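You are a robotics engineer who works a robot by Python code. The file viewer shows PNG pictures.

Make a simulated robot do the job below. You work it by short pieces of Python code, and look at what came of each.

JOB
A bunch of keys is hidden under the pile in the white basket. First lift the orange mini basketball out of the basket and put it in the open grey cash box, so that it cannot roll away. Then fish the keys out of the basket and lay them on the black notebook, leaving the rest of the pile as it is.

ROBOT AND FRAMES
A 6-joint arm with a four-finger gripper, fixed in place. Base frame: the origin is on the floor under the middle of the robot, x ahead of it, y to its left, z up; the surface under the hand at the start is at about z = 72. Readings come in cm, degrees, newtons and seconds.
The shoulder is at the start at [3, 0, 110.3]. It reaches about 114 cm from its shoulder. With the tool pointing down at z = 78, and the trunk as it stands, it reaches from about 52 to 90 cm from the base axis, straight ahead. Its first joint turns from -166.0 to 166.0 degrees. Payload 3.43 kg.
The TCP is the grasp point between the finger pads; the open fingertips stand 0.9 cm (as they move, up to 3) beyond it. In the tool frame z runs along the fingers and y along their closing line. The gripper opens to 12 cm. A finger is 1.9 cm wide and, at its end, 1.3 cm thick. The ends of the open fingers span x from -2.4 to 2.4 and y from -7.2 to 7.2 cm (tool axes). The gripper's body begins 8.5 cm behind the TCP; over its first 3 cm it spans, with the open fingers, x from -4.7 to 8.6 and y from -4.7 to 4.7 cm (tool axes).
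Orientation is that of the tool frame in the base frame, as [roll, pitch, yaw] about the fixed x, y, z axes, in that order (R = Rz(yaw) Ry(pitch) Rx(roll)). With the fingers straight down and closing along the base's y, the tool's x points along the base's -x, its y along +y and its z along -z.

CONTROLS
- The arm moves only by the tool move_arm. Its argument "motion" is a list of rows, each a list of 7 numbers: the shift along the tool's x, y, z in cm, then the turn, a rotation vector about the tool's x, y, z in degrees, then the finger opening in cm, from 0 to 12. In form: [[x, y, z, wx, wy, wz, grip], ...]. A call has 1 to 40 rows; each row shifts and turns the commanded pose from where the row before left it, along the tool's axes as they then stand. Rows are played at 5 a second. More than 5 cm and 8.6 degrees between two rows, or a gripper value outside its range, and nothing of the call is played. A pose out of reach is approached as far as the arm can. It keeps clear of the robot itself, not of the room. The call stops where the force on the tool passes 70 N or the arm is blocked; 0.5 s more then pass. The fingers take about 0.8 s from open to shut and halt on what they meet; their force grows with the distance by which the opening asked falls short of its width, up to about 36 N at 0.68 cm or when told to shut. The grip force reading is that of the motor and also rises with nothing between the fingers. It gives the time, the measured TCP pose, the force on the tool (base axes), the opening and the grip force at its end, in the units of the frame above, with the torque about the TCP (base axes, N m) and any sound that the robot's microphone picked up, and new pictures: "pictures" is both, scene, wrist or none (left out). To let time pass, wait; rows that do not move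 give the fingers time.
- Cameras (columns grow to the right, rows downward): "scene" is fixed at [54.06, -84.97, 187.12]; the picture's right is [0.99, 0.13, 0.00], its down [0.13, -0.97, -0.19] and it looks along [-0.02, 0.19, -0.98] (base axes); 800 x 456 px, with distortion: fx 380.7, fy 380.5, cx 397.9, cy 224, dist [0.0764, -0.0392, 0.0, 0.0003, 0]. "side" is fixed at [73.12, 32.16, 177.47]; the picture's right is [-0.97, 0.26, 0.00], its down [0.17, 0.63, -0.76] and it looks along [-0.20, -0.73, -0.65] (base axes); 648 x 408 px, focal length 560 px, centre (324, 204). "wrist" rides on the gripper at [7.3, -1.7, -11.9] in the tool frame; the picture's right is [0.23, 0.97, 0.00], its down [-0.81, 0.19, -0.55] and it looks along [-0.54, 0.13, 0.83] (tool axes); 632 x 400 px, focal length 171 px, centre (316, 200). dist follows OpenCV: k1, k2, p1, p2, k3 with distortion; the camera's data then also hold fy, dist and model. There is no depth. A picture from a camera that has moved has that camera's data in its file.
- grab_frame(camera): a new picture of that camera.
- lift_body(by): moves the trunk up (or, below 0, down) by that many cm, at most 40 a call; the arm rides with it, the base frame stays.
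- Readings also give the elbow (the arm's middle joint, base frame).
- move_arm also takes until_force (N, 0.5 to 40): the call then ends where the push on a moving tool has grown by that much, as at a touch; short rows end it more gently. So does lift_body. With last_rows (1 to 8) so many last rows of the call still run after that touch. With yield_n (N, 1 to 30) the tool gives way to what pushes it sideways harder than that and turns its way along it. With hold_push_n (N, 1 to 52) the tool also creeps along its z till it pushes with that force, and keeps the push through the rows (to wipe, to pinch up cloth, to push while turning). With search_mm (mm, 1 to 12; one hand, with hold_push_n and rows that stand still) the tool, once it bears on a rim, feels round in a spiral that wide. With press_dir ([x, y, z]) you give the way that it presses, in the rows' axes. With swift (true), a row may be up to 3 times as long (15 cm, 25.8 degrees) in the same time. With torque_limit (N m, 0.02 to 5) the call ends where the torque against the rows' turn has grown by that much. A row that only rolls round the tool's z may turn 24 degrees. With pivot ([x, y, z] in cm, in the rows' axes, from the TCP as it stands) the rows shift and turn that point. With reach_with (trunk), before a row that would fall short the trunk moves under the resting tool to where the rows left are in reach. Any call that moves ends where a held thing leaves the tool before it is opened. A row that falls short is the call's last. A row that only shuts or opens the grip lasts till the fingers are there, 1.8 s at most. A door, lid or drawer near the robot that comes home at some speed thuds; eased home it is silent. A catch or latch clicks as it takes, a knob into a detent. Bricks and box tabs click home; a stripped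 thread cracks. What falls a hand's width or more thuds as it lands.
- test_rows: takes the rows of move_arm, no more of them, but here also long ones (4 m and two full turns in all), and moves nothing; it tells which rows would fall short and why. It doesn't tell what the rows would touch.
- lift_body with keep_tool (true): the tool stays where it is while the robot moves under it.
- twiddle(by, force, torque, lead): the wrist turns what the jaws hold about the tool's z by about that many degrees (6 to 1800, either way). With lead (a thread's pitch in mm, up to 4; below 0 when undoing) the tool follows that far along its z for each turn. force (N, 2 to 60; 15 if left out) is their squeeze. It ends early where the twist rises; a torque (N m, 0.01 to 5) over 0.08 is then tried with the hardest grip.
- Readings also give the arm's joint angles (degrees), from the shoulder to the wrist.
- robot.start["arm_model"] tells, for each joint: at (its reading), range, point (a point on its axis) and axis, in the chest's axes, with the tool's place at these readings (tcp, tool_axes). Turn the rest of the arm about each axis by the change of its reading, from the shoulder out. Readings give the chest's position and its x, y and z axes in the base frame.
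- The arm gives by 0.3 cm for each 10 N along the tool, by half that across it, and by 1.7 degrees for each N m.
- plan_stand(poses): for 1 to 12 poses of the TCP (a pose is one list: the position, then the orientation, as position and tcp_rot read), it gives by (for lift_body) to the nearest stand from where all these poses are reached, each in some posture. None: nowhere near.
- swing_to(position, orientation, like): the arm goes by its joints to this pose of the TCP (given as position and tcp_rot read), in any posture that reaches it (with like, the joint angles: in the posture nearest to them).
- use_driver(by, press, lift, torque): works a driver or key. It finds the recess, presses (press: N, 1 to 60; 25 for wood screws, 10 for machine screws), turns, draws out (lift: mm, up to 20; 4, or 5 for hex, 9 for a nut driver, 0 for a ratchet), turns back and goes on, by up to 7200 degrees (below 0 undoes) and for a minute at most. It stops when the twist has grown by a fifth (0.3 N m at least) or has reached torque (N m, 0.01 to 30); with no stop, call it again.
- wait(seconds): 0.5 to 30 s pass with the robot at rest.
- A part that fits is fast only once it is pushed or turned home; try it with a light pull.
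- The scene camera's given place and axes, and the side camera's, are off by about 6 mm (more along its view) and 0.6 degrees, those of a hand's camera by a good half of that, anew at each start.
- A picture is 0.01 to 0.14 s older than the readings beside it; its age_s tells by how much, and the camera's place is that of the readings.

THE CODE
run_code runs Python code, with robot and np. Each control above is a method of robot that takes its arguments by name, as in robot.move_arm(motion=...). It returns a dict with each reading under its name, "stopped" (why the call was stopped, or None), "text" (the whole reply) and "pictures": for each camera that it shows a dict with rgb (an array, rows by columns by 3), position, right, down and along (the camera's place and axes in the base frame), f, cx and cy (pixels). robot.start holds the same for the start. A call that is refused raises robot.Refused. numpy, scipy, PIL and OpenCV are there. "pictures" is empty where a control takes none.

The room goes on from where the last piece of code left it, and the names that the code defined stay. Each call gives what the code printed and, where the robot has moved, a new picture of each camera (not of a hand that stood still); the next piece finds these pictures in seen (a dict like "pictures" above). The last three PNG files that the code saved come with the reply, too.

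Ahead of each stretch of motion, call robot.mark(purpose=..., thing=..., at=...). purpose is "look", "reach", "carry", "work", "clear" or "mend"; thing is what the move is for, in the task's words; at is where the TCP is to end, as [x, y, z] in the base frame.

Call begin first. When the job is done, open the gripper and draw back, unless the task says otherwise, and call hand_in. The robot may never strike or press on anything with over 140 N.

Request:
begin()

```text
The code runs in /workdir/runs/start0.
time_s: 0.0
position: [27.12, -42.13, 109.48]
tcp_rot: [179.9, -0.1, 179.9]
contact_force: [0.3, -0.6, -0.6]
wrist_torque: [-0.04, 0.03, 0.01]
gripper_width: 11.96
gripper_force: 0.0
joint angles: [60.2, 5.9, 0.0, 117.6, 0.0, 90.0, -60.2]
elbow: [5.01, -3.68, 151.62]
trunk travel left (down, up): [-9.0, 45.0]
chest position: [0.12, -0.23, 110.19]
chest axes: [[1.0, -0.0002, -0.0012], [0.0002, 1.0, 0.001], [0.0012, -0.001, 1.0]]
at 0 s; pictures: scene, wrist, side
```

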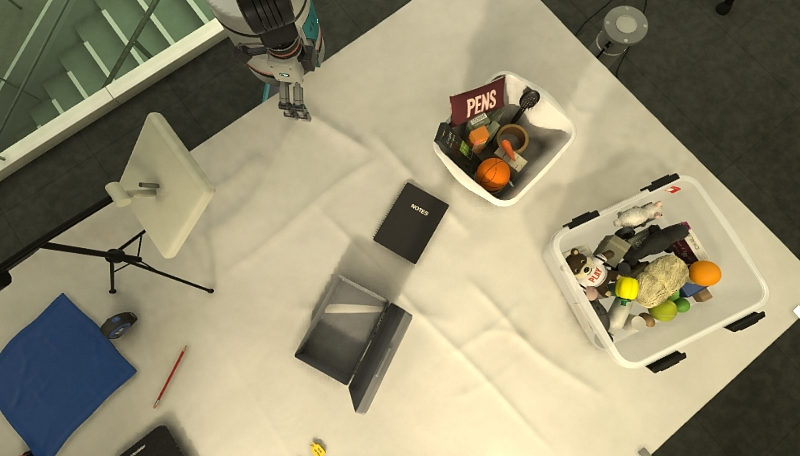

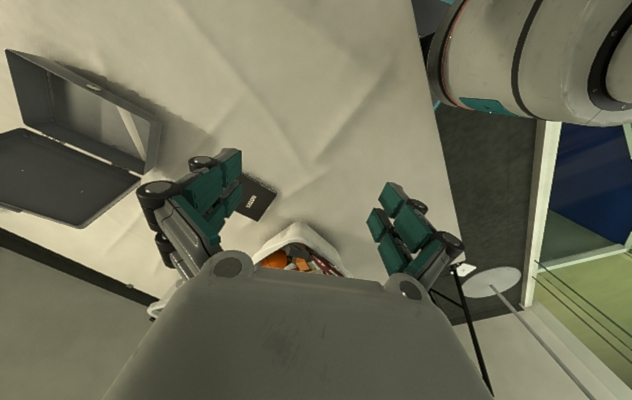

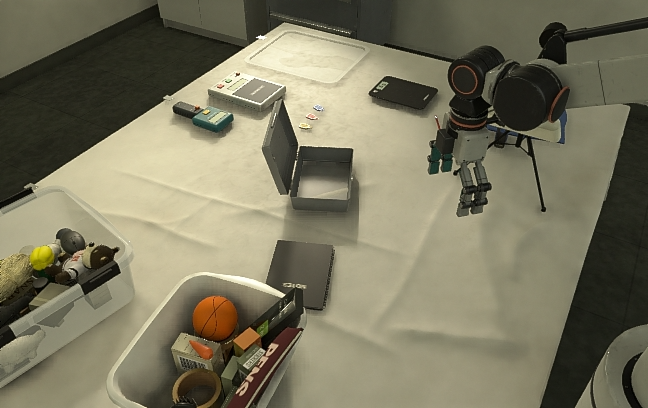

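```python
from PIL import Image
import cv2, json
S=robot.start
print(S.keys())
for k,v in S.items():
    if k not in('pictures','text'): print(k,v)
P=S['pictures']
for c in P:
    print(c,{k:v for k,v in P[c].items() if k!='rgb'})
def crop(p,x0,y0,x1,y1,s,name):
    im=Image.fromarray(np.asarray(p['rgb']).astype(np.uint8)).crop((x0,y0,x1,y1)).resize(((x1-x0)*s,(y1-y0)*s),Image.LANCZOS); im.save(name)
crop(P['scene'],420,55,590,220,6,'a.png')
crop(P['side'],95,255,335,408,5,'b.png')
crop(P['scene'],280,165,470,425,4,'c.png')
```

```text
dict_keys(['stopped', 'text', 'time_s', 'position', 'tcp_rot', 'contact_force', 'wrist_torque', 'gripper_width', 'gripper_force', 'joint angles', 'elbow', 'trunk travel left (down, up)', 'chest position', 'chest axes', 'pictures', 'arm_model'])
stopped None
time_s 0.0
position [27.12, -42.13, 109.48]
tcp_rot [179.9, -0.1, 179.9]
contact_force [0.3, -0.6, -0.6]
wrist_torque [-0.04, 0.03, 0.01]
gripper_width 11.96
gripper_force 0.0
joint angles [60.2, 5.9, 0.0, 117.6, 0.0, 90.0, -60.2]
elbow [5.01, -3.68, 151.62]
trunk travel left (down, up) [-9.0, 45.0]
chest position [0.12, -0.23, 110.19]
chest axes [[1.0, -0.0002, -0.0012], [0.0002, 1.0, 0.001], [0.0012, -0.001, 1.0]]
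arm_model {'at': [60.25, 5.92, 0.0, 117.62, 0.01, 89.99, -60.24], 'range': [[-164.0, 164.0], [-52.0, 84.0], [0.0, 0.0], [28.0, 167.0], [-164.0, 164.0], [-115.0, 115.0], [-172.0, 172.0]], 'point': [[2.88, 0.09, -17.42], [2.86, 0.11, 0.08], [3.49, -0.99, 12.49], [4.94, -3.57, 41.46], [21.85, -33.13, 23.71], [26.81, -41.81, 23.72], [26.82, -41.82, 17.22]], 'axis': [[0.0012, -0.001, -1.0], [0.0, 0.0, 0.0], [0.0, 0.0, 0.0], [0.0, 0.0, 0.0], [0.4963, -0.8682, 0.0015], [0.8682, 0.4963, 0.0007], [0.0014, -0.0011, -1.0]], 'slides': [False, False, False, False, False, False, False], 'tcp': [26.85, -41.84, -0.58], 'tool_axes': [[-1.0, 0.0002, -0.0014], [0.0002, 1.0, -0.0011], [0.0014, -0.0011, -1.0]]}
scene {'position': array([ 54.06, -84.97, 187.12]), 'right': array([0.9917, 0.1284, 0.    ]), 'down': array([ 0.126 , -0.9729, -0.1939]), 'along': array([-0.0249,  0.1923, -0.981 ]), 'f': 380.7, 'cx': 397.9, 'cy': 224.0, 'fy': 380.5, 'dist': array([ 0.0764, -0.0392,  0.    ,  0.0003,  0.    ]), 'model': 'radial', 'age_s': 0.077}
wrist {'position': array([ 19.82, -43.88, 121.32]), 'right': array([-0.2288,  0.9734,  0.0023]), 'down': array([0.8127, 0.1898, 0.5511]), 'along': array([ 0.536 ,  0.1278, -0.8344]), 'f': 171.2, 'cx': 316.0, 'cy': 200.0, 'age_s': 0.066}
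side {'position': array([ 73.12,  32.16, 177.47]), 'right': array([-0.9654,  0.2609,  0.    ]), 'down': array([ 0.1703,  0.6301, -0.7576]), 'along': array([-0.1977, -0.7313, -0.6527]), 'f': 560.5, 'cx': 324.0, 'cy': 204.0, 'age_s': 0.084}
at 0 s; pictures: a.png, b.png, c.png
```

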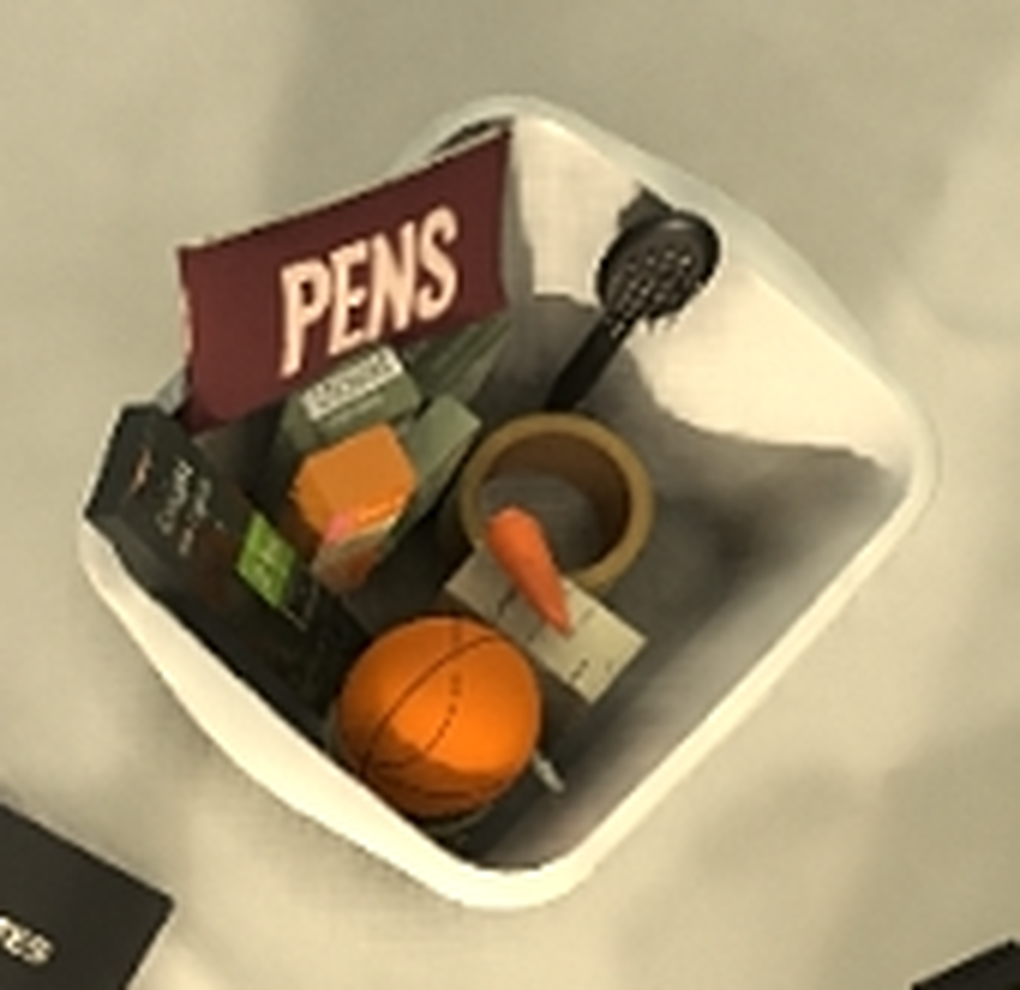

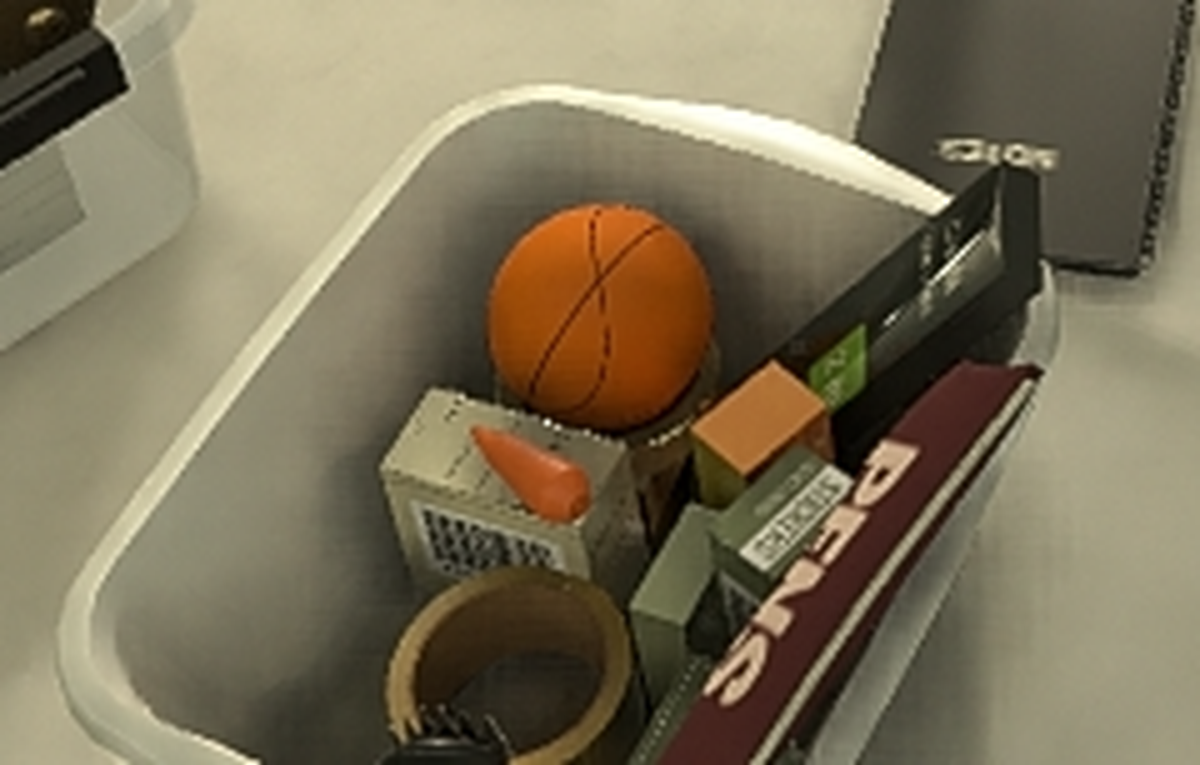

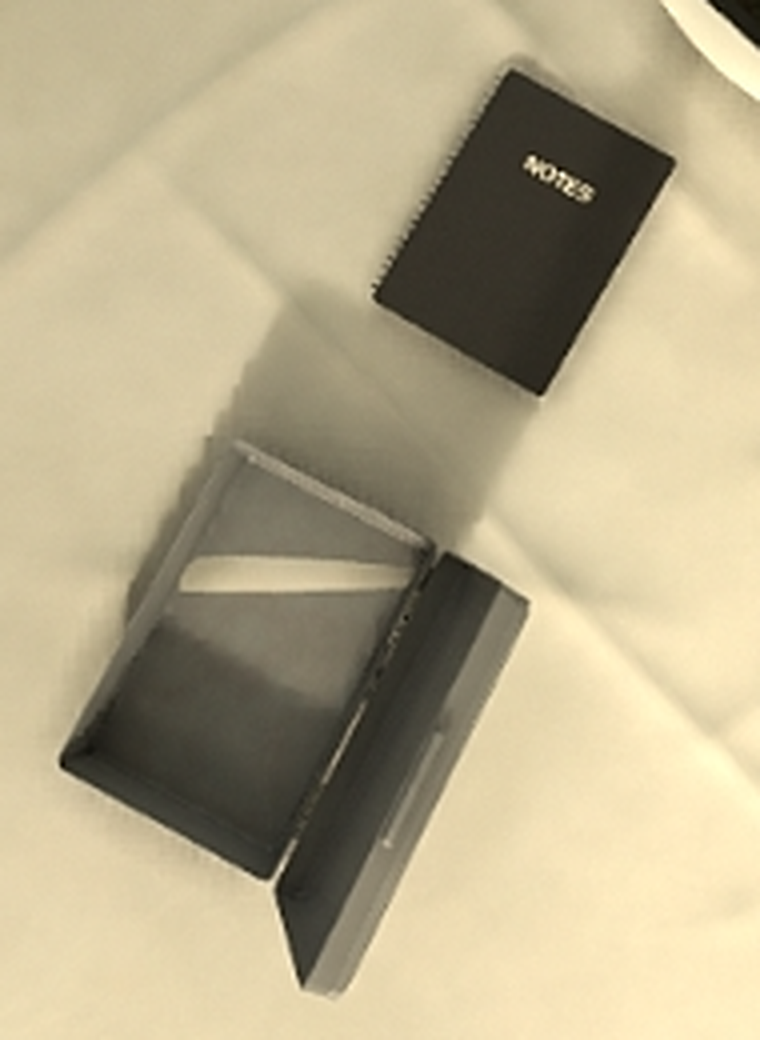

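```python
from scipy.spatial.transform import Rotation as Rot
def ray(p,u,v):
    fx=p['f']; fy=p.get('fy',fx)
    if 'dist' in p:
        K=np.array([[fx,0,p['cx']],[0,fy,p['cy']],[0,0,1.]])
        x,y=cv2.undistortPoints(np.array([[[u,v]]],float),K,np.array(p['dist'],float))[0,0]
    else: x,y=(u-p['cx'])/fx,(v-p['cy'])/fy
    d=x*np.array(p['right'])+y*np.array(p['down'])+np.array(p['along'])
    return np.array(p['position'],float),d/np.linalg.norm(d)
def proj(p,X):
    X=np.atleast_2d(X)-np.array(p['position'])
    c=np.stack([X@p['right'],X@p['down'],X@p['along']],1)
    fx=p['f']; fy=p.get('fy',fx)
    K=np.array([[fx,0,p['cx']],[0,fy,p['cy']],[0,0,1.]])
    return cv2.projectPoints(c,np.zeros(3),np.zeros(3),K,np.array(p.get('dist',np.zeros(5)),float))[0][:,0]
def tri(*rs):
    A=np.zeros((3,3));b=np.zeros(3)
    for o,d in rs:
        M=np.eye(3)-np.outer(d,d);A+=M;b+=M@o
    X=np.linalg.solve(A,b)
    return X.round(2),[round(float(np.linalg.norm(np.cross(X-o,d))),2) for o,d in rs]
def onz(p,u,v,z):
    o,d=ray(p,u,v); return (o+d*(z-o[2])/d[2]).round(2)
sc,sd,wr=P['scene'],P['side'],P['wrist']
A=lambda x,y:(420+x/6-.5,55+y/6-.5)
B=lambda x,y:(95+x/5-.5,255+y/5-.5)
C=lambda x,y:(280+x/4-.5,165+y/4-.5)
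X,e=tri(ray(sc,*A(440,716)),ray(sd,*B(601,316)));print('ball',X,e)
print('diam',224/5/560.5*((X-sd['position'])@sd['along']), 200/6/380.7*((X-sc['position'])@sc['along']))
print('carrot tip',tri(ray(sc,*A(568,632)),ray(sd,*B(474,430))))
print('box corner',tri(ray(sc,*A(645,640)),ray(sd,*B(380,463))))
print('box corner',tri(ray(sc,*A(592,703)),ray(sd,*B(435,390))))
print('orange corner',tri(ray(sc,*A(385,425)),ray(sd,*B(742,474))))
print('pens corner',tri(ray(sc,*A(182,247)),ray(sd,*B(1040,370))))
crop(sd,245,85,375,225,7,'a.png')
crop(sd,250,225,350,325,8,'b.png')
crop(sd,170,275,290,375,10,'c.png')
```

```text
ball [ 76.4  -45.99  81.27] [0.3, 0.3]
diam 9.534877036931311 9.699539269766221
carrot tip (array([ 82.05, -41.19,  81.7 ]), [0.26, 0.26])
box corner (array([ 85.89, -40.95,  81.2 ]), [0.23, 0.23])
box corner (array([ 83.6 , -44.3 ,  80.87]), [0.34, 0.34])
orange corner (array([ 71.8 , -33.51,  85.46]), [0.19, 0.19])
pens corner (array([ 60.71, -29.88,  92.82]), [0.25, 0.25])
at 0 s; pictures: a.png, b.png, c.png
```

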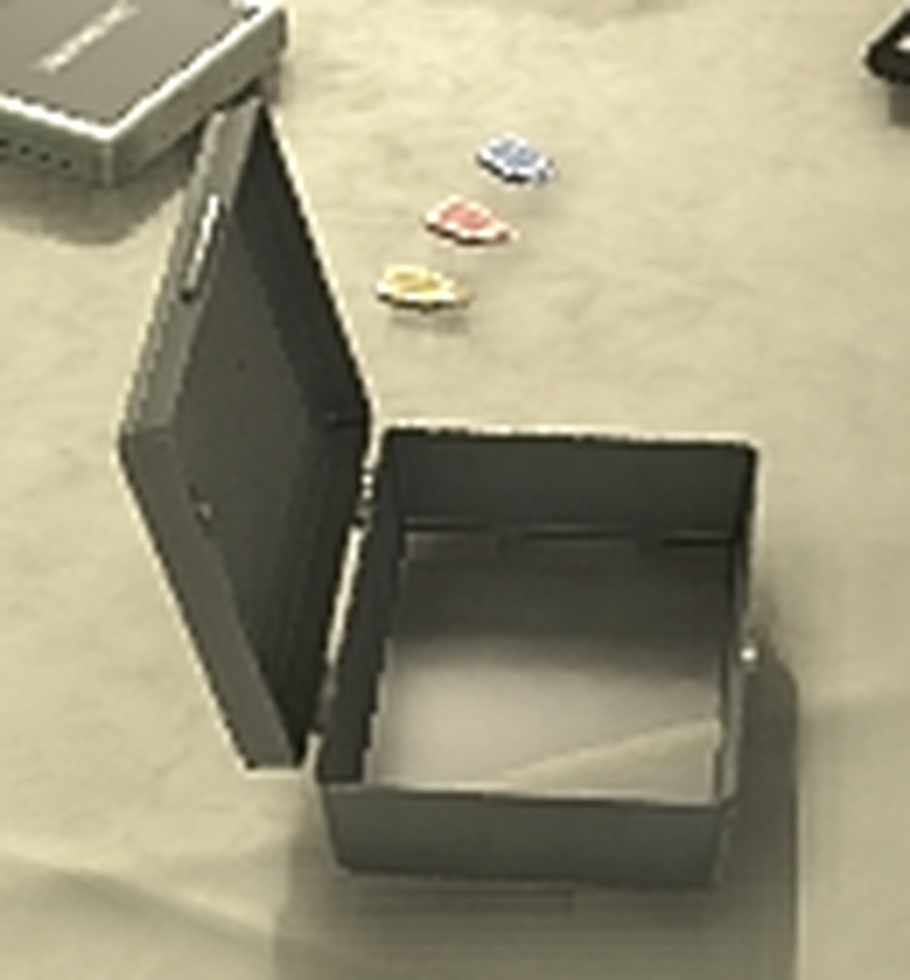

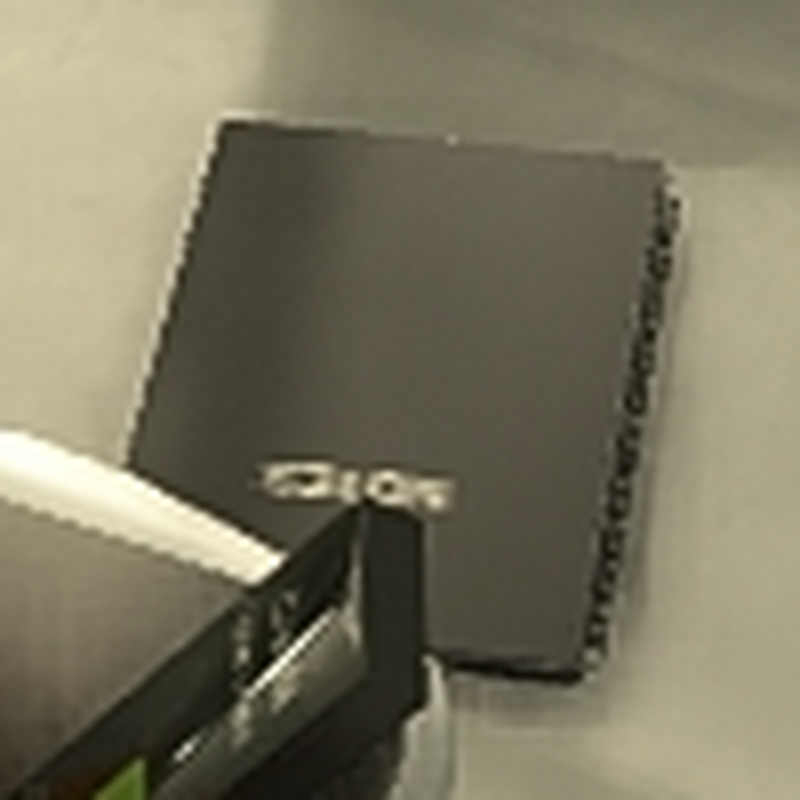

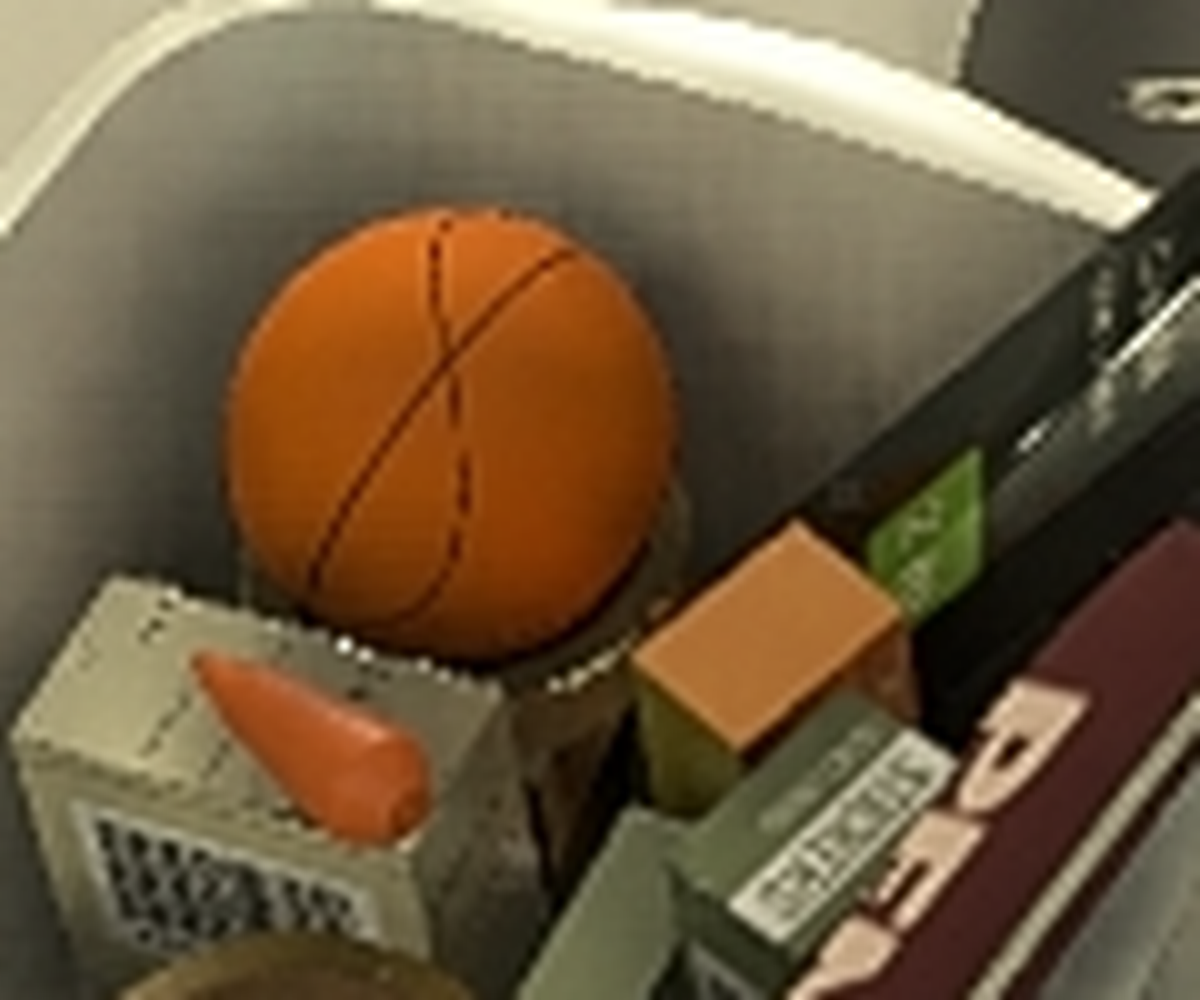

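```python
D=lambda x,y:(245+x/7-.5,85+y/7-.5)
E=lambda x,y:(250+x/8-.5,225+y/8-.5)
for n,a,b in [('box near front',(238,440),(733,800)),('box near hinge',(436,545),(318,782)),('box far front',(60,765),(757,445)),('box far hinge',(270,882),(385,428)),('lid near top',(529,600),(120,442)),('lid near top in',(500,583),(175,435)),('lid far top in',(303,990),(260,100))]:
    print(n,tri(ray(sc,*C(*a)),ray(sd,*D(*b))))
for n,a,b in [('nb',(541,398),(220,122)),('nb',(374,296),(665,162)),('nb',(513,68),(582,672))]:
    print(n,tri(ray(sc,*C(*a)),ray(sd,*E(*b))))
print(onz(sc,*C(677,160),73))
# top-down rectified views at rim height
def rect(p,z,x0,x1,y0,y1,s=20):
    xs=np.arange(x0,x1,1/s);ys=np.arange(y1,y0,-1/s)
    XX,YY=np.meshgrid(xs,ys)
    uv=proj(p,np.stack([XX.ravel(),YY.ravel(),np.full(XX.size,z)],1)).astype(np.float32)
    im=cv2.remap(np.asarray(p['rgb']).astype(np.uint8),uv[:,0].reshape(XX.shape),uv[:,1].reshape(XX.shape),cv2.INTER_CUBIC)
    return im
def grid(im,x0,x1,y0,y1,s=20,step=5):
    im=im.copy()
    for x in range(int(np.ceil(x0/step))*step,int(x1)+1,step):
        u=int((x-x0)*s);cv2.line(im,(u,0),(u,im.shape[0]),(0,200,255),1);cv2.putText(im,str(x),(u+2,14),0,.5,(255,0,0),1)
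    for y in range(int(np.ceil(y0/step))*step,int(y1)+1,step):
        v=int((y1-y)*s);cv2.line(im,(0,v),(im.shape[1],v),(0,200,255),1);cv2.putText(im,str(y),(2,v-2),0,.5,(255,0,0),1)
    return im
bx=(55,100,-62,-17)
ims=[]
for z in(86,88,90,92):
    a=rect(sc,z,*bx,s=14);b=rect(sd,z,*bx,s=14)
    ims.append(grid((a//2+b//2),*bx,s=14))
Image.fromarray(np.vstack([np.hstack(ims[:2]),np.hstack(ims[2:])])).save('a.png')
```

```text
box near front (array([ 36.04, -80.12,  77.54]), [0.47, 0.47])
box near hinge (array([ 51.29, -85.64,  77.42]), [0.2, 0.2])
box far front (array([  27.72, -103.22,   77.39]), [0.37, 0.37])
box far hinge (array([  43.16, -108.79,   77.42]), [0.24, 0.24])
lid near top (array([ 57.62, -88.  ,  93.39]), [0.17, 0.17])
lid near top in (array([ 55.72, -87.22,  93.88]), [0.22, 0.22])
lid far top in (array([  47.55, -110.56,   93.67]), [0.16, 0.16])
nb (array([ 57.54, -74.03,  73.09]), [0.19, 0.19])
nb (array([ 44.  , -68.02,  73.44]), [0.3, 0.3])
nb (array([ 52.09, -48.73,  73.05]), [0.4, 0.4])
[ 65.92 -54.51  73.  ]
at 0 s; pictures: a.png
```

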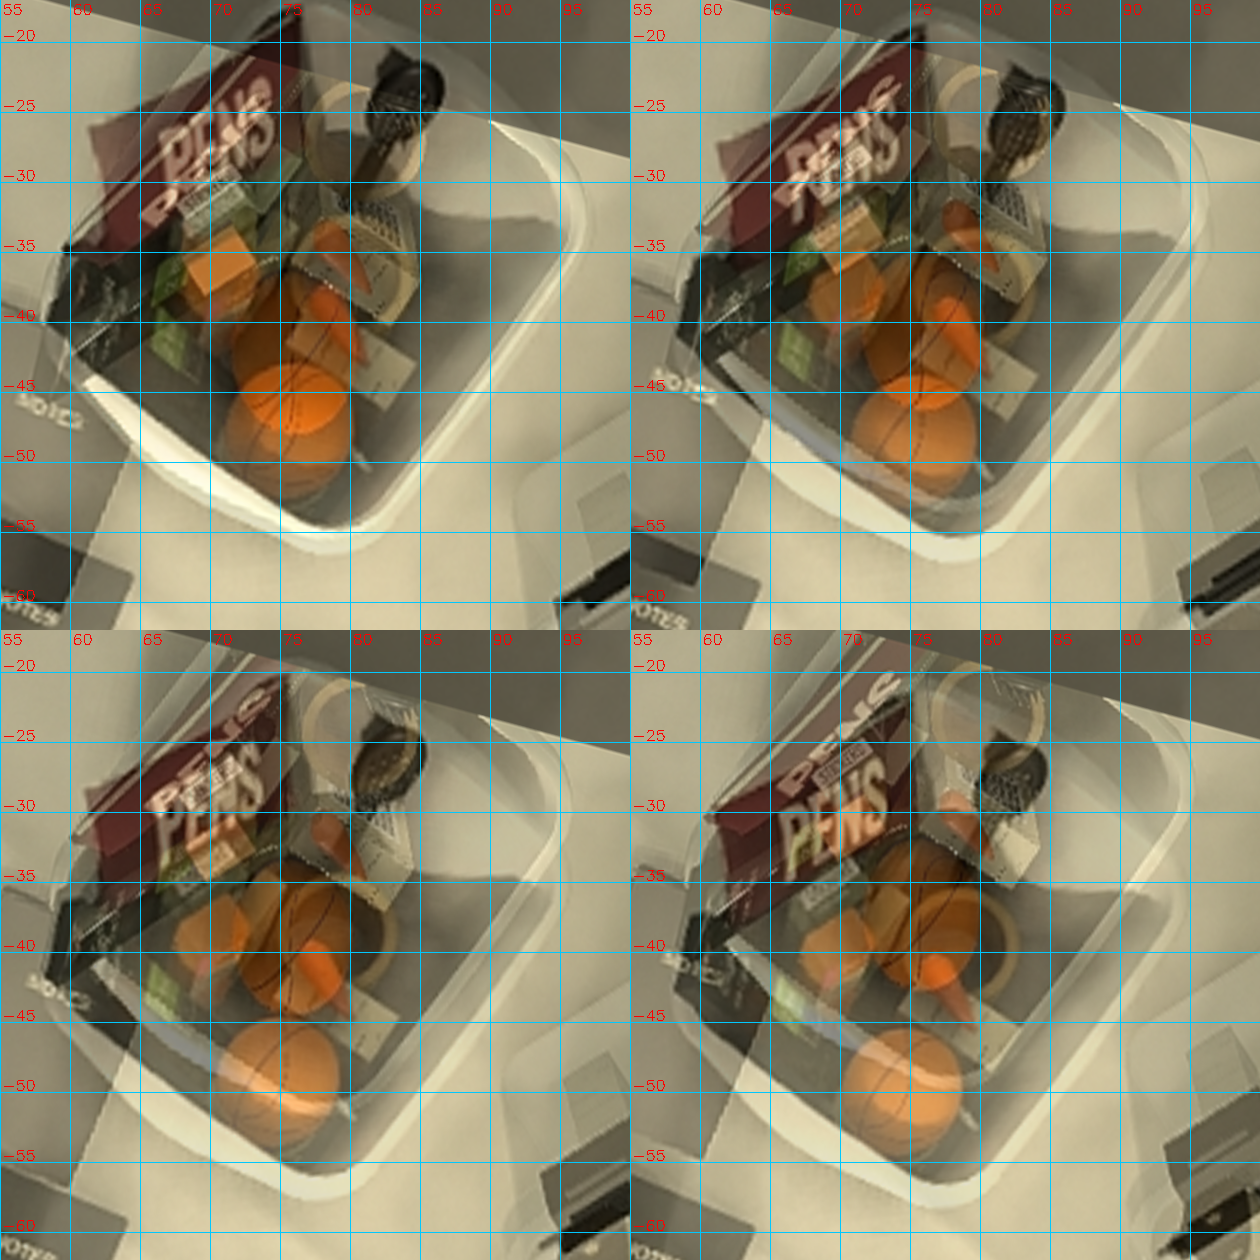

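```python
crop(sd,405,35,545,230,6,'a.png')
crop(sc,230,20,340,135,8,'b.png')
def cropg(p,x0,y0,x1,y1,s,name,g=0.55):
    a=(255*(np.asarray(p['rgb'])/255.)**g).astype(np.uint8)
    Image.fromarray(a).crop((x0,y0,x1,y1)).resize(((x1-x0)*s,(y1-y0)*s),Image.BICUBIC).save(name)
def avg(cam,n=6):
    fs=[robot.grab_frame(camera=cam)['pictures'][cam] for i in range(n)]
    p=dict(fs[-1]);p['rgb']=np.mean([f['rgb'] for f in fs],0);return p
sc0=avg('scene');sd0=avg('side')
cropg(sc0,430,110,540,210,11,'c.png')
def Rdown(yaw,tilt=0,az=0):
    # yaw: base direction of tool x ; tilt: fingers lean toward azimuth az
    R=Rot.from_euler('xyz',[180,0,yaw],degrees=True)
    a=np.radians(az)
    return Rot.from_rotvec(np.radians(tilt)*np.array([np.sin(a),-np.cos(a),0]))*R
print(Rdown(180,10,0).as_matrix().round(2))
def pose(p,R): return [*map(float,p),*map(float,R.as_euler('xyz',degrees=True))]
for nm,p,R in [('ball0',[76.4,-46,81.3],Rdown(55)),('ball0b',[76.4,-46,81.3],Rdown(235)),('ballup',[76.4,-46,100],Rdown(235)),('keys',[76.4,-46,73.5],Rdown(235)),('box20',[40,-91,77.2],Rdown(112,20,-68)),('box30',[40,-91,77.2],Rdown(112,30,-68)),('box35',[40,-91,77.2],Rdown(112,35,-68))]:
    print(nm,robot.plan_stand(poses=[pose(p,R)])['text'])
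```

```text
[[-0.98  0.    0.17]
 [ 0.    1.    0.  ]
 [-0.17  0.   -0.98]]
ball0 by: None
ball0b by: None
ballup by: None
keys by: None
box20 by: None
box30 by: None
box35 by: 0.0
at 0 s; pictures: scene, wrist, side, a.png, b.png, c.png
```

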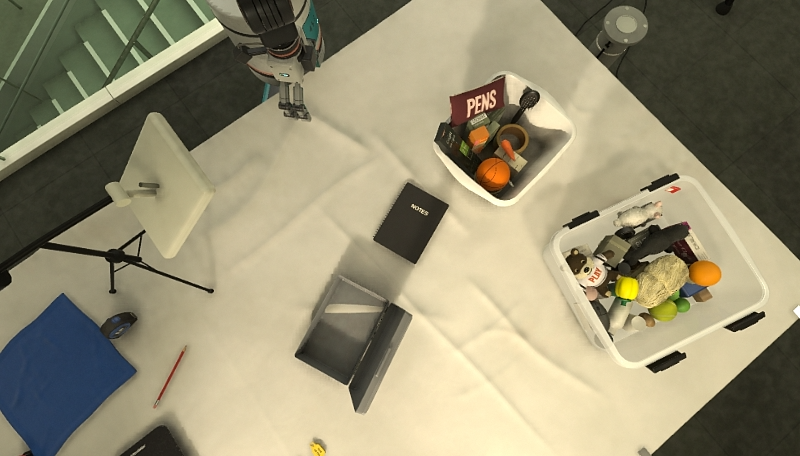

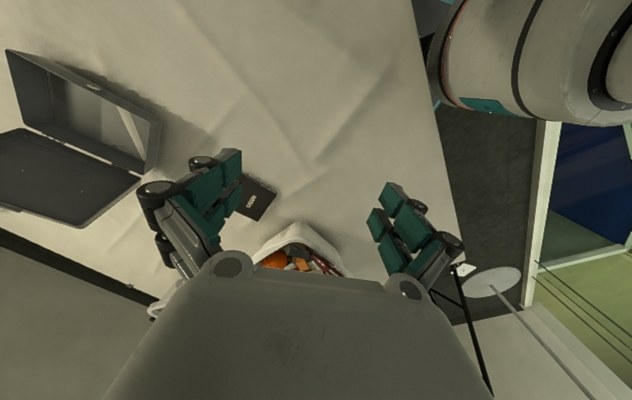

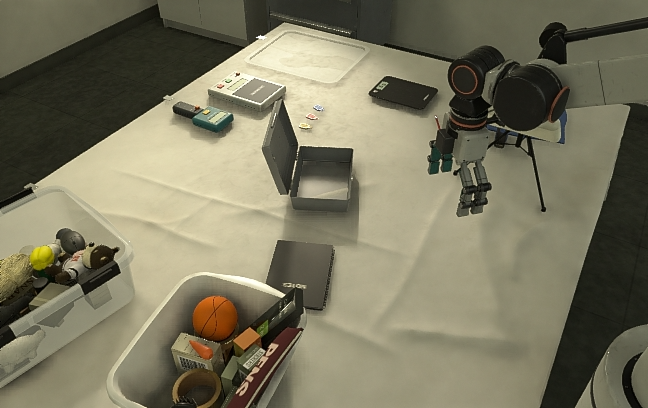

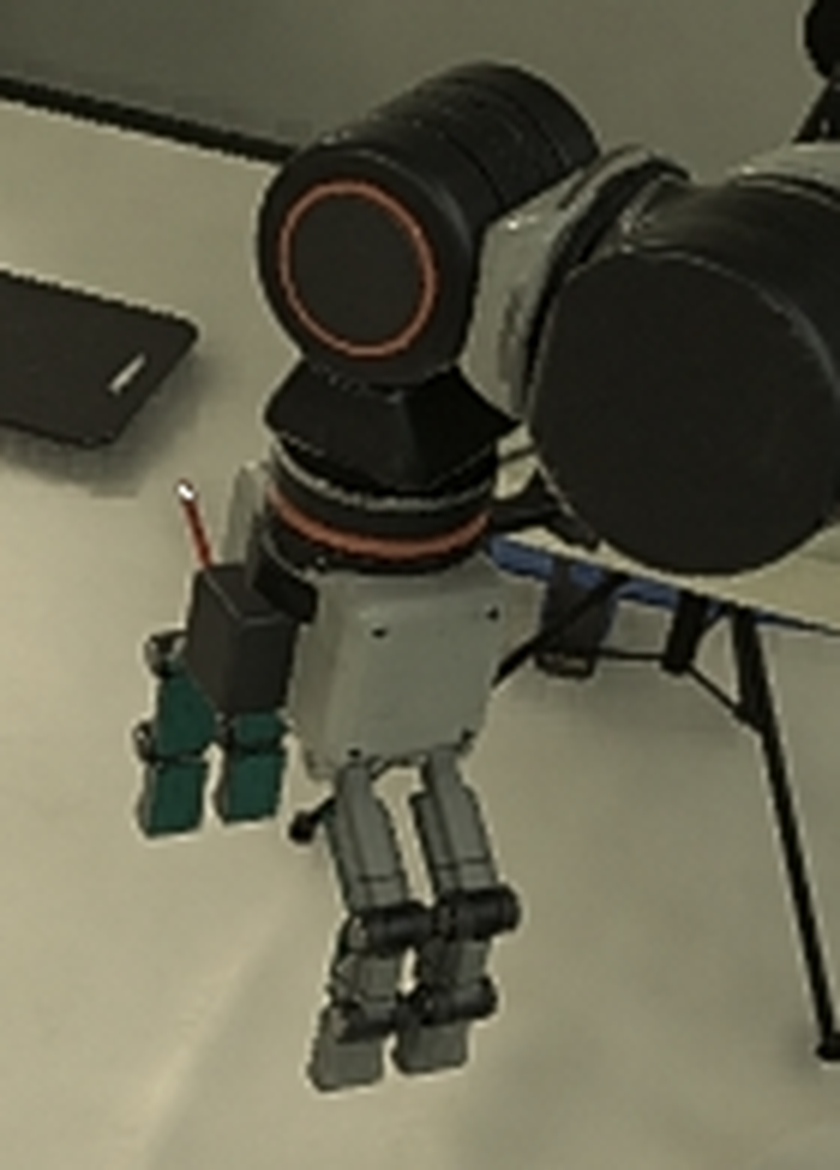

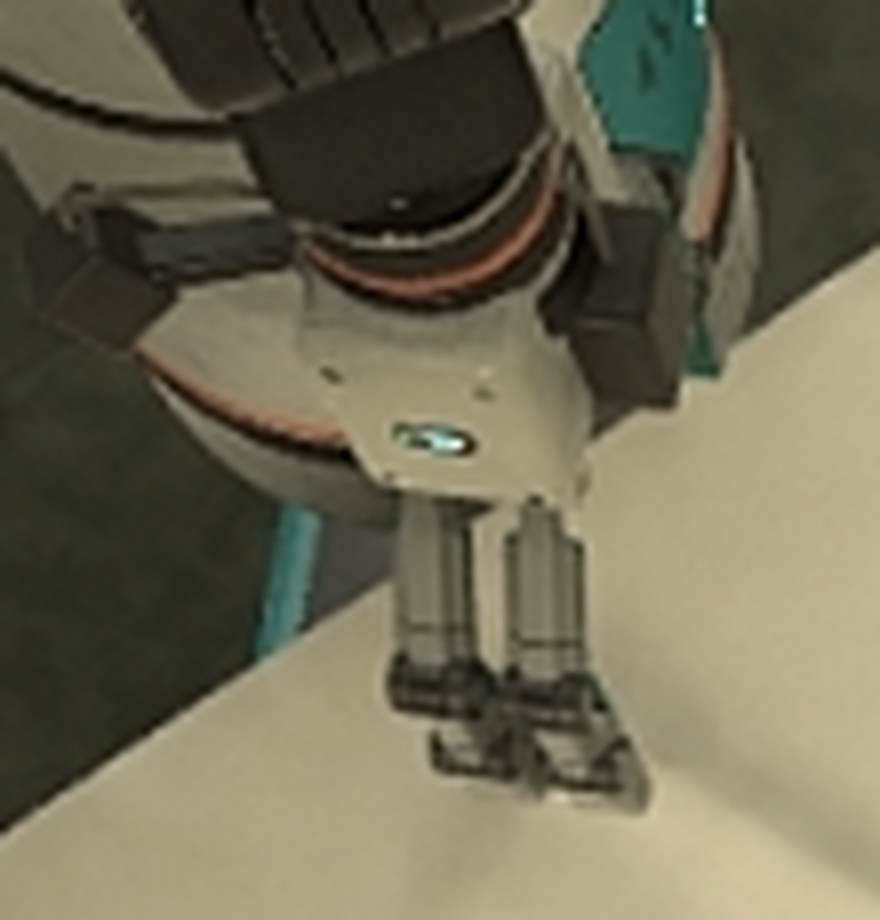

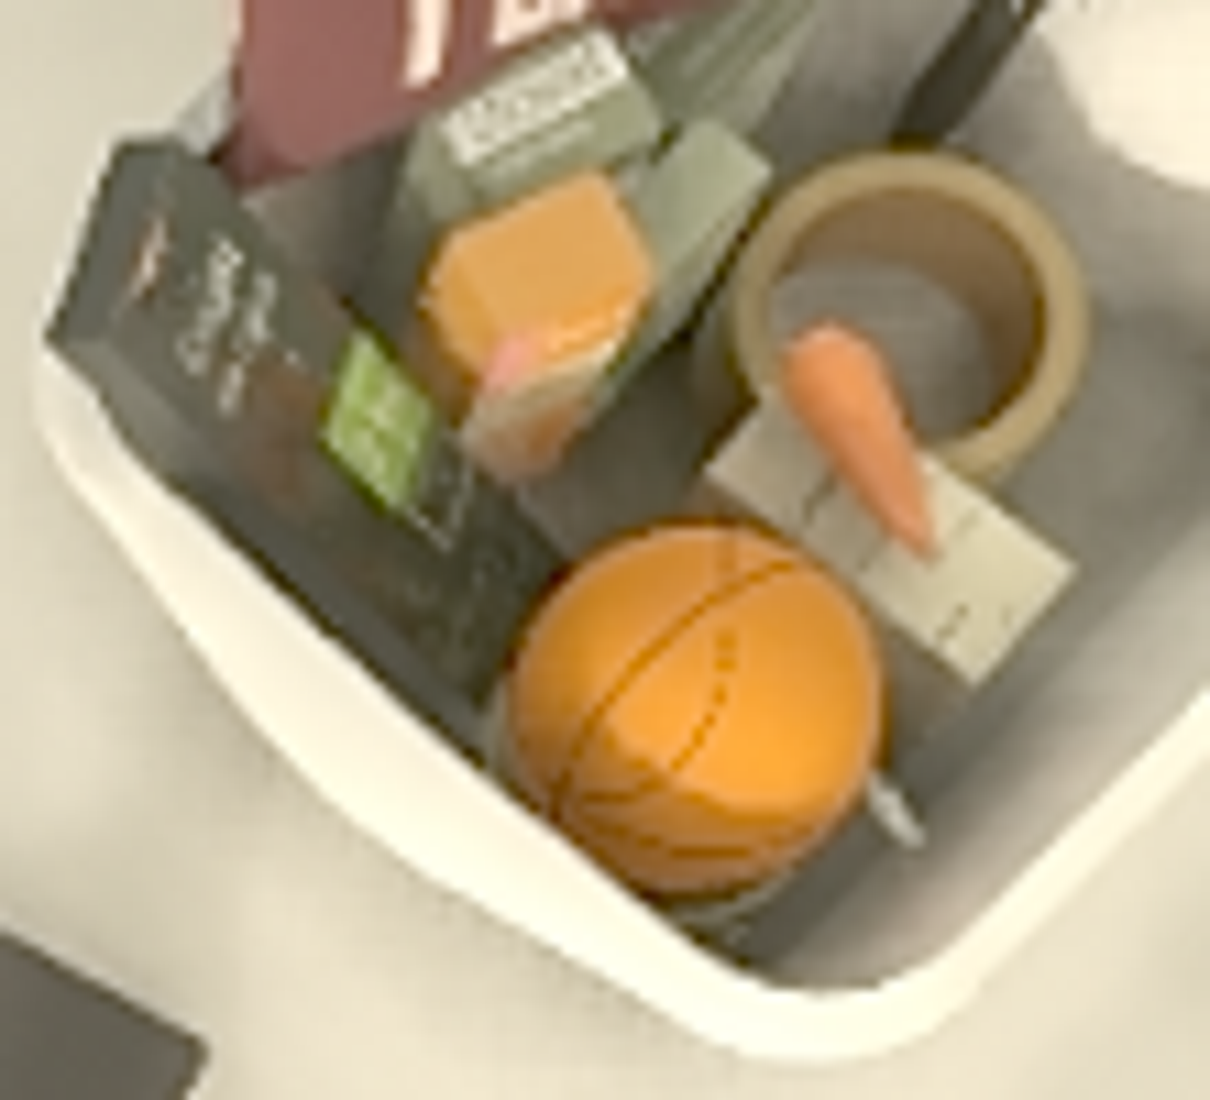

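```python
p0=np.array(S['position']);R0=Rot.from_euler('xyz',S['tcp_rot'],degrees=True)
def toolray(p,u,v,p0,R0):
    o,d=ray(p,u,v);return R0.inv().apply(o-p0),R0.inv().apply(d)
for n,(u,v),x in [('kn-',(156,187),2.5),('kn2-',(201,160),2.4),('tip-',(241,150),2.4),('kn+',(453,250),2.5),('kn2+',(420,208),2.4),('tip+',(388,182),2.4),('base-',(228,266),2.8),('base+',(410,290),2.8)]:
    o,d=toolray(wr,u,v,p0,R0);print(n,(o+d*(x-o[0])/d[0]).round(2))
crop(wr,110,120,500,330,3,'a.png')
F=lambda x,y:(430+x/11-.5,110+y/11-.5)
G=lambda x,y:(170+x/10-.5,275+y/10-.5)
print('green lbl',tri(ray(sc,*F(320,430)),ray(sd,*G(978,450))),tri(ray(sc,*F(400,512)),ray(sd,*G(865,540))),tri(ray(sc,*F(360,335)),ray(sd,*G(982,565))))
print('dark top',tri(ray(sc,*F(48,335)),ray(sd,*B(1000,165))),tri(ray(sc,*F(118,142)),ray(sd,*B(1003,290))))
print('beige',tri(ray(sc,*F(705,468)),ray(sd,*G(502,685))))
print('carrot top',tri(ray(sc,*F(828,365)),ray(sd,*G(378,785))))
print('orange',tri(ray(sc,*F(655,275)),ray(sd,*G(635,655))),tri(ray(sc,*F(520,335)),ray(sd,*G(795,520))))
print('tape',tri(ray(sc,*F(910,320)),ray(sd,*B(510,680))))
for z in (73.5,81.3,95):
  for t in (2,4,6,8,10,12):
    print(z,t,robot.plan_stand(poses=[pose([76.4,-46,z],Rdown(235,t,-32))])['text'])
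```

```text
kn- [ 2.5  -7.3  -5.72]
kn2- [ 2.4  -7.33 -2.41]
tip- [ 2.4  -6.09  0.37]
kn+ [ 2.5   6.12 -6.34]
kn2+ [ 2.4   6.48 -2.7 ]
tip+ [2.4  5.41 0.52]
base- [ 2.8  -3.14 -8.93]
base+ [ 2.8   2.37 -8.9 ]
green lbl (array([ 65.72, -40.6 ,  83.77]), [0.13, 0.13]) (array([ 68.31, -41.32,  80.71]), [0.24, 0.24]) (array([ 66.34, -37.82,  83.71]), [0.29, 0.29])
dark top (array([ 58.77, -41.9 ,  90.32]), [0.52, 0.52]) (array([ 59.95, -36.28,  89.54]), [0.52, 0.52])
beige (array([ 76.12, -39.31,  81.21]), [0.24, 0.24])
carrot top (array([ 78.77, -36.63,  82.51]), [0.25, 0.25])
orange (array([ 73.44, -36.12,  85.55]), [0.29, 0.29]) (array([ 70.01, -38.29,  85.86]), [0.4, 0.4])
tape (array([ 82.16, -32.48,  76.94]), [0.31, 0.31])
73.5 2 by: None
73.5 4 by: None
73.5 6 by: 0.0
73.5 8 by: 0.0
73.5 10 by: 0.0
73.5 12 by: 0.0
81.3 2 by: None
81.3 4 by: 0.0
81.3 6 by: 0.0
81.3 8 by: 0.0
81.3 10 by: 0.0
81.3 12 by: 0.0
95 2 by: None
95 4 by: 0.0
95 6 by: 0.0
95 8 by: 0.0
95 10 by: 0.0
95 12 by: 0.0
at 0 s; pictures: scene, wrist, side, a.png
```

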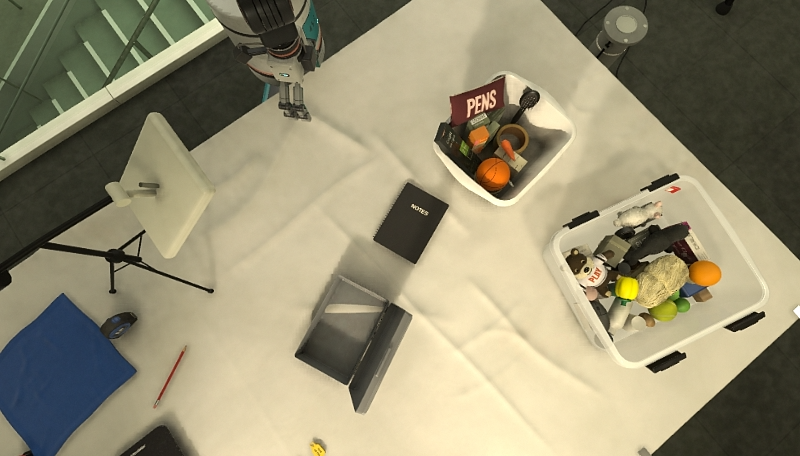

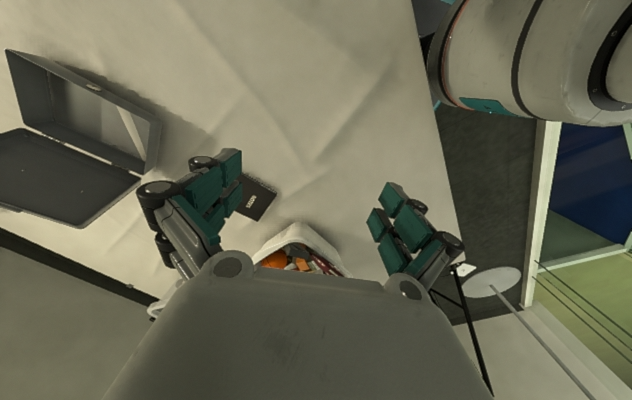

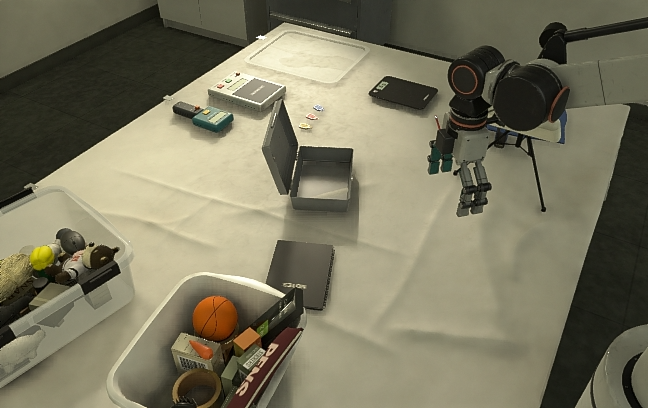

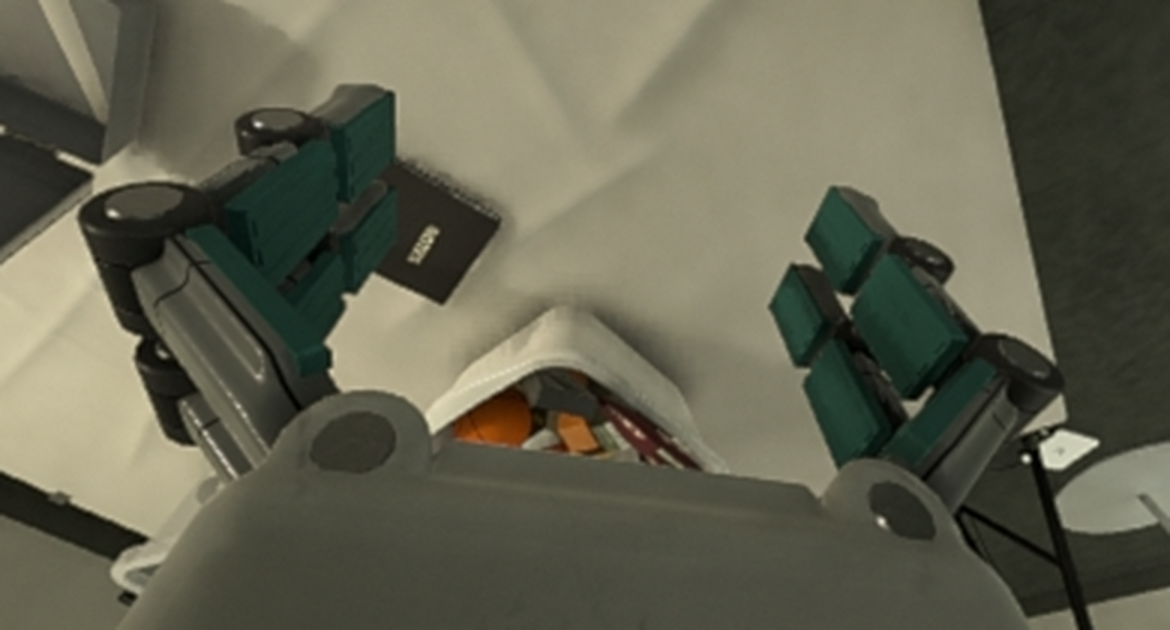

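```python
from scipy.optimize import least_squares
from scipy.spatial.transform import Slerp
H=lambda x,y:(110+x/3-.5,120+y/3-.5)
obs=[((2.4,-5.98,.9),(394,90)),((-.5,-5.98,.9),(395,187)),((2.4,5.98,.9),(832,185)),((.5,5.98,.9),(805,237)),((-.5,5.98,.9),(790,262)),((-2.4,5.98,.9),(768,305))]
def res(t):
    q=dict(wr);q['position']=wr['position']+R0.apply(t)
    return np.concatenate([proj(q,p0+R0.apply(X))[0]-H(*uv) for X,uv in obs])
s=least_squares(res,np.zeros(3));print(s.x,s.fun.round(1),res(np.zeros(3)).round(1))
dcam=s.x
cur=S
def PR(r): return np.array(r['position'],float),Rot.from_euler('xyz',r['tcp_rot'],degrees=True)
def plan(wps,start=None,g0=None,v=4.0,w=7.5,blend=2,ease=True):
    """wps: list of (p,R,grip). Smooth rows through the waypoints (corners rounded)."""
    p,R=PR(cur) if start is None else start
    ps=[p]+[np.array(a[0],float) for a in wps];Rs=[R]+[a[1] for a in wps];gs=[wps[0][2] if g0 is None else g0]+[a[2] for a in wps]
    T=[0]
    for i in range(len(wps)):
        vv=wps[i][3] if len(wps[i])>3 else v
        T.append(T[-1]+max(np.linalg.norm(ps[i+1]-ps[i])/vv,np.degrees((Rs[i].inv()*Rs[i+1]).magnitude())/w,.3))
    n=int(np.ceil(T[-1]));ts=np.linspace(0,T[-1],n+1)
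    pp=np.stack([np.interp(ts,T,[q[k] for q in ps]) for k in range(3)],1)
    gg=np.interp(ts,T,gs)
    qq=Slerp(T,Rot.concatenate(Rs))(ts).as_quat()
    for i in range(1,len(qq)):
        if qq[i]@qq[i-1]<0: qq[i]*=-1
    M=np.hstack([pp,qq,gg[:,None]])
    if blend:
        Mp=np.vstack([M[:1]]*blend+[M]+[M[-1:]]*blend)
        M=np.stack([np.convolve(Mp[:,k],np.ones(blend+1)/(blend+1),'valid') for k in range(8)],1)
    RR=Rot.from_quat(M[:,3:7]);rows=[]
    for i in range(1,len(M)):
        rows.append([*RR[i-1].inv().apply(M[i,:3]-M[i-1,:3]),*np.degrees((RR[i-1].inv()*RR[i]).as_rotvec()),min(12,max(0,round(M[i,7],3)))])
    return [[float(x) for x in r] for r in rows]
def show(r):
    print({k:r.get(k) for k in('stopped','time_s','position','tcp_rot','contact_force','wrist_torque','gripper_width','gripper_force','joint angles','chest position')})
    for l in r['text'].split('\n'):
        if 'sound' in l.lower(): print(l)
def go(rows,**kw):
    global cur
    cur=robot.move_arm(motion=rows,**kw);print(cur['text']);return cur
ball=np.array([76.4,-46,81.3])
Rb=Rdown(218,7,-32);zb=Rb.apply([0,0,1])
hov=ball-zb*15
rows=plan([([62,-44,104],Rdown(210,6,-32),12),(hov,Rb,11.4)],g0=12)
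print(len(rows),robot.test_rows(motion=rows+[[0,0,14.2,0,0,0,11.4]])['text'])
```

```text
[ 0.15933906  0.36081423 -0.25012764] [ 0.6 -1.4  0.4 -0.4 -0.  -0.5 -0.5  0.5 -0.1  0.8 -0.5  1.5] [ 4.4 -1.4  3.7  0.2  5.9  0.1  4.8  1.3  5.   1.8  4.2  2.7]
15 every row is in reach
at 0 s; pictures: scene, wrist, side
```

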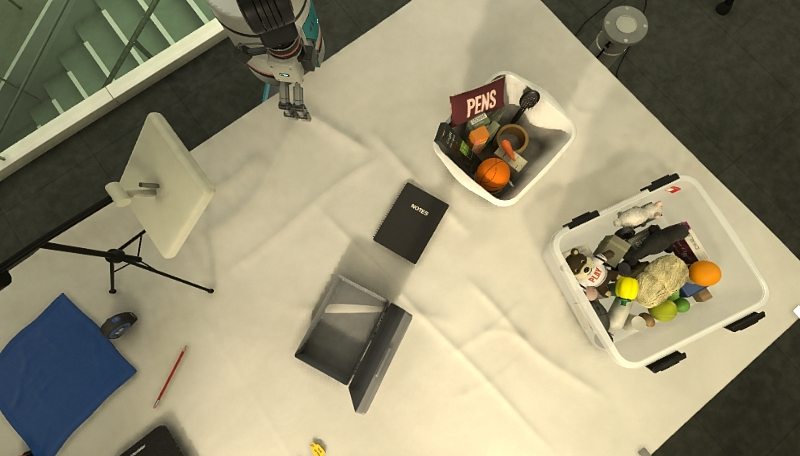

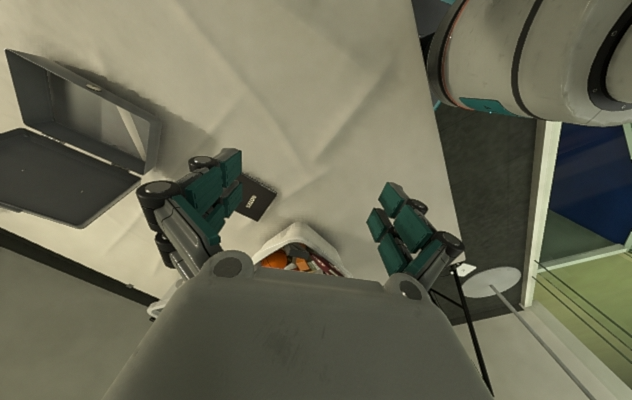

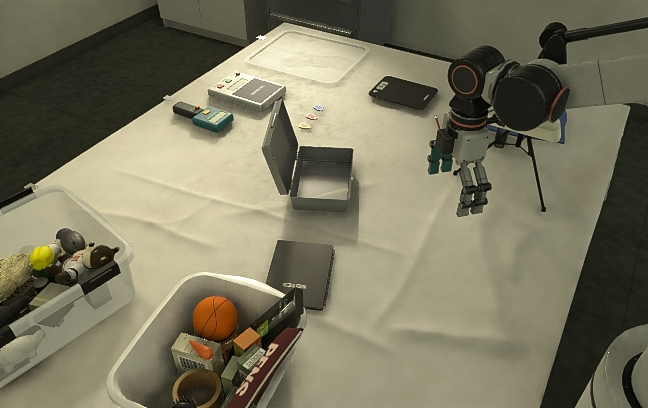

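```python
hov=ball-zb*13
rows=plan([([64,-44.5,102],Rdown(212,6,-32),11.6),(hov,Rb,11.4)],g0=12)
robot.mark(purpose="reach",thing="orange mini basketball",at=[float(x) for x in ball-zb*.8])
go(rows)
```

```text
time_s: 4.1
position: [75.12, -44.79, 94.4]
tcp_rot: [-173.3, 2.4, -141.8]
contact_force: [-0.1, -0.8, 0.0]
wrist_torque: [0.01, 0.03, -0.01]
gripper_width: 11.4
gripper_force: 0.0
joint angles: [31.9, 58.2, 0.0, 110.3, 0.0, 82.6, -70.0]
elbow: [32.72, -18.65, 132.26]
joints allow a turn about the tool's z of: [240.0, -100.0]
trunk travel left (down, up): [-9.0, 45.0]
chest position: [0.42, -0.16, 110.32]
chest axes: [[1.0, 0.0, -0.0037], [0.0, 1.0, 0.0015], [0.0037, -0.0015, 1.0]]
at 4 s; pictures: scene, wrist, side
```

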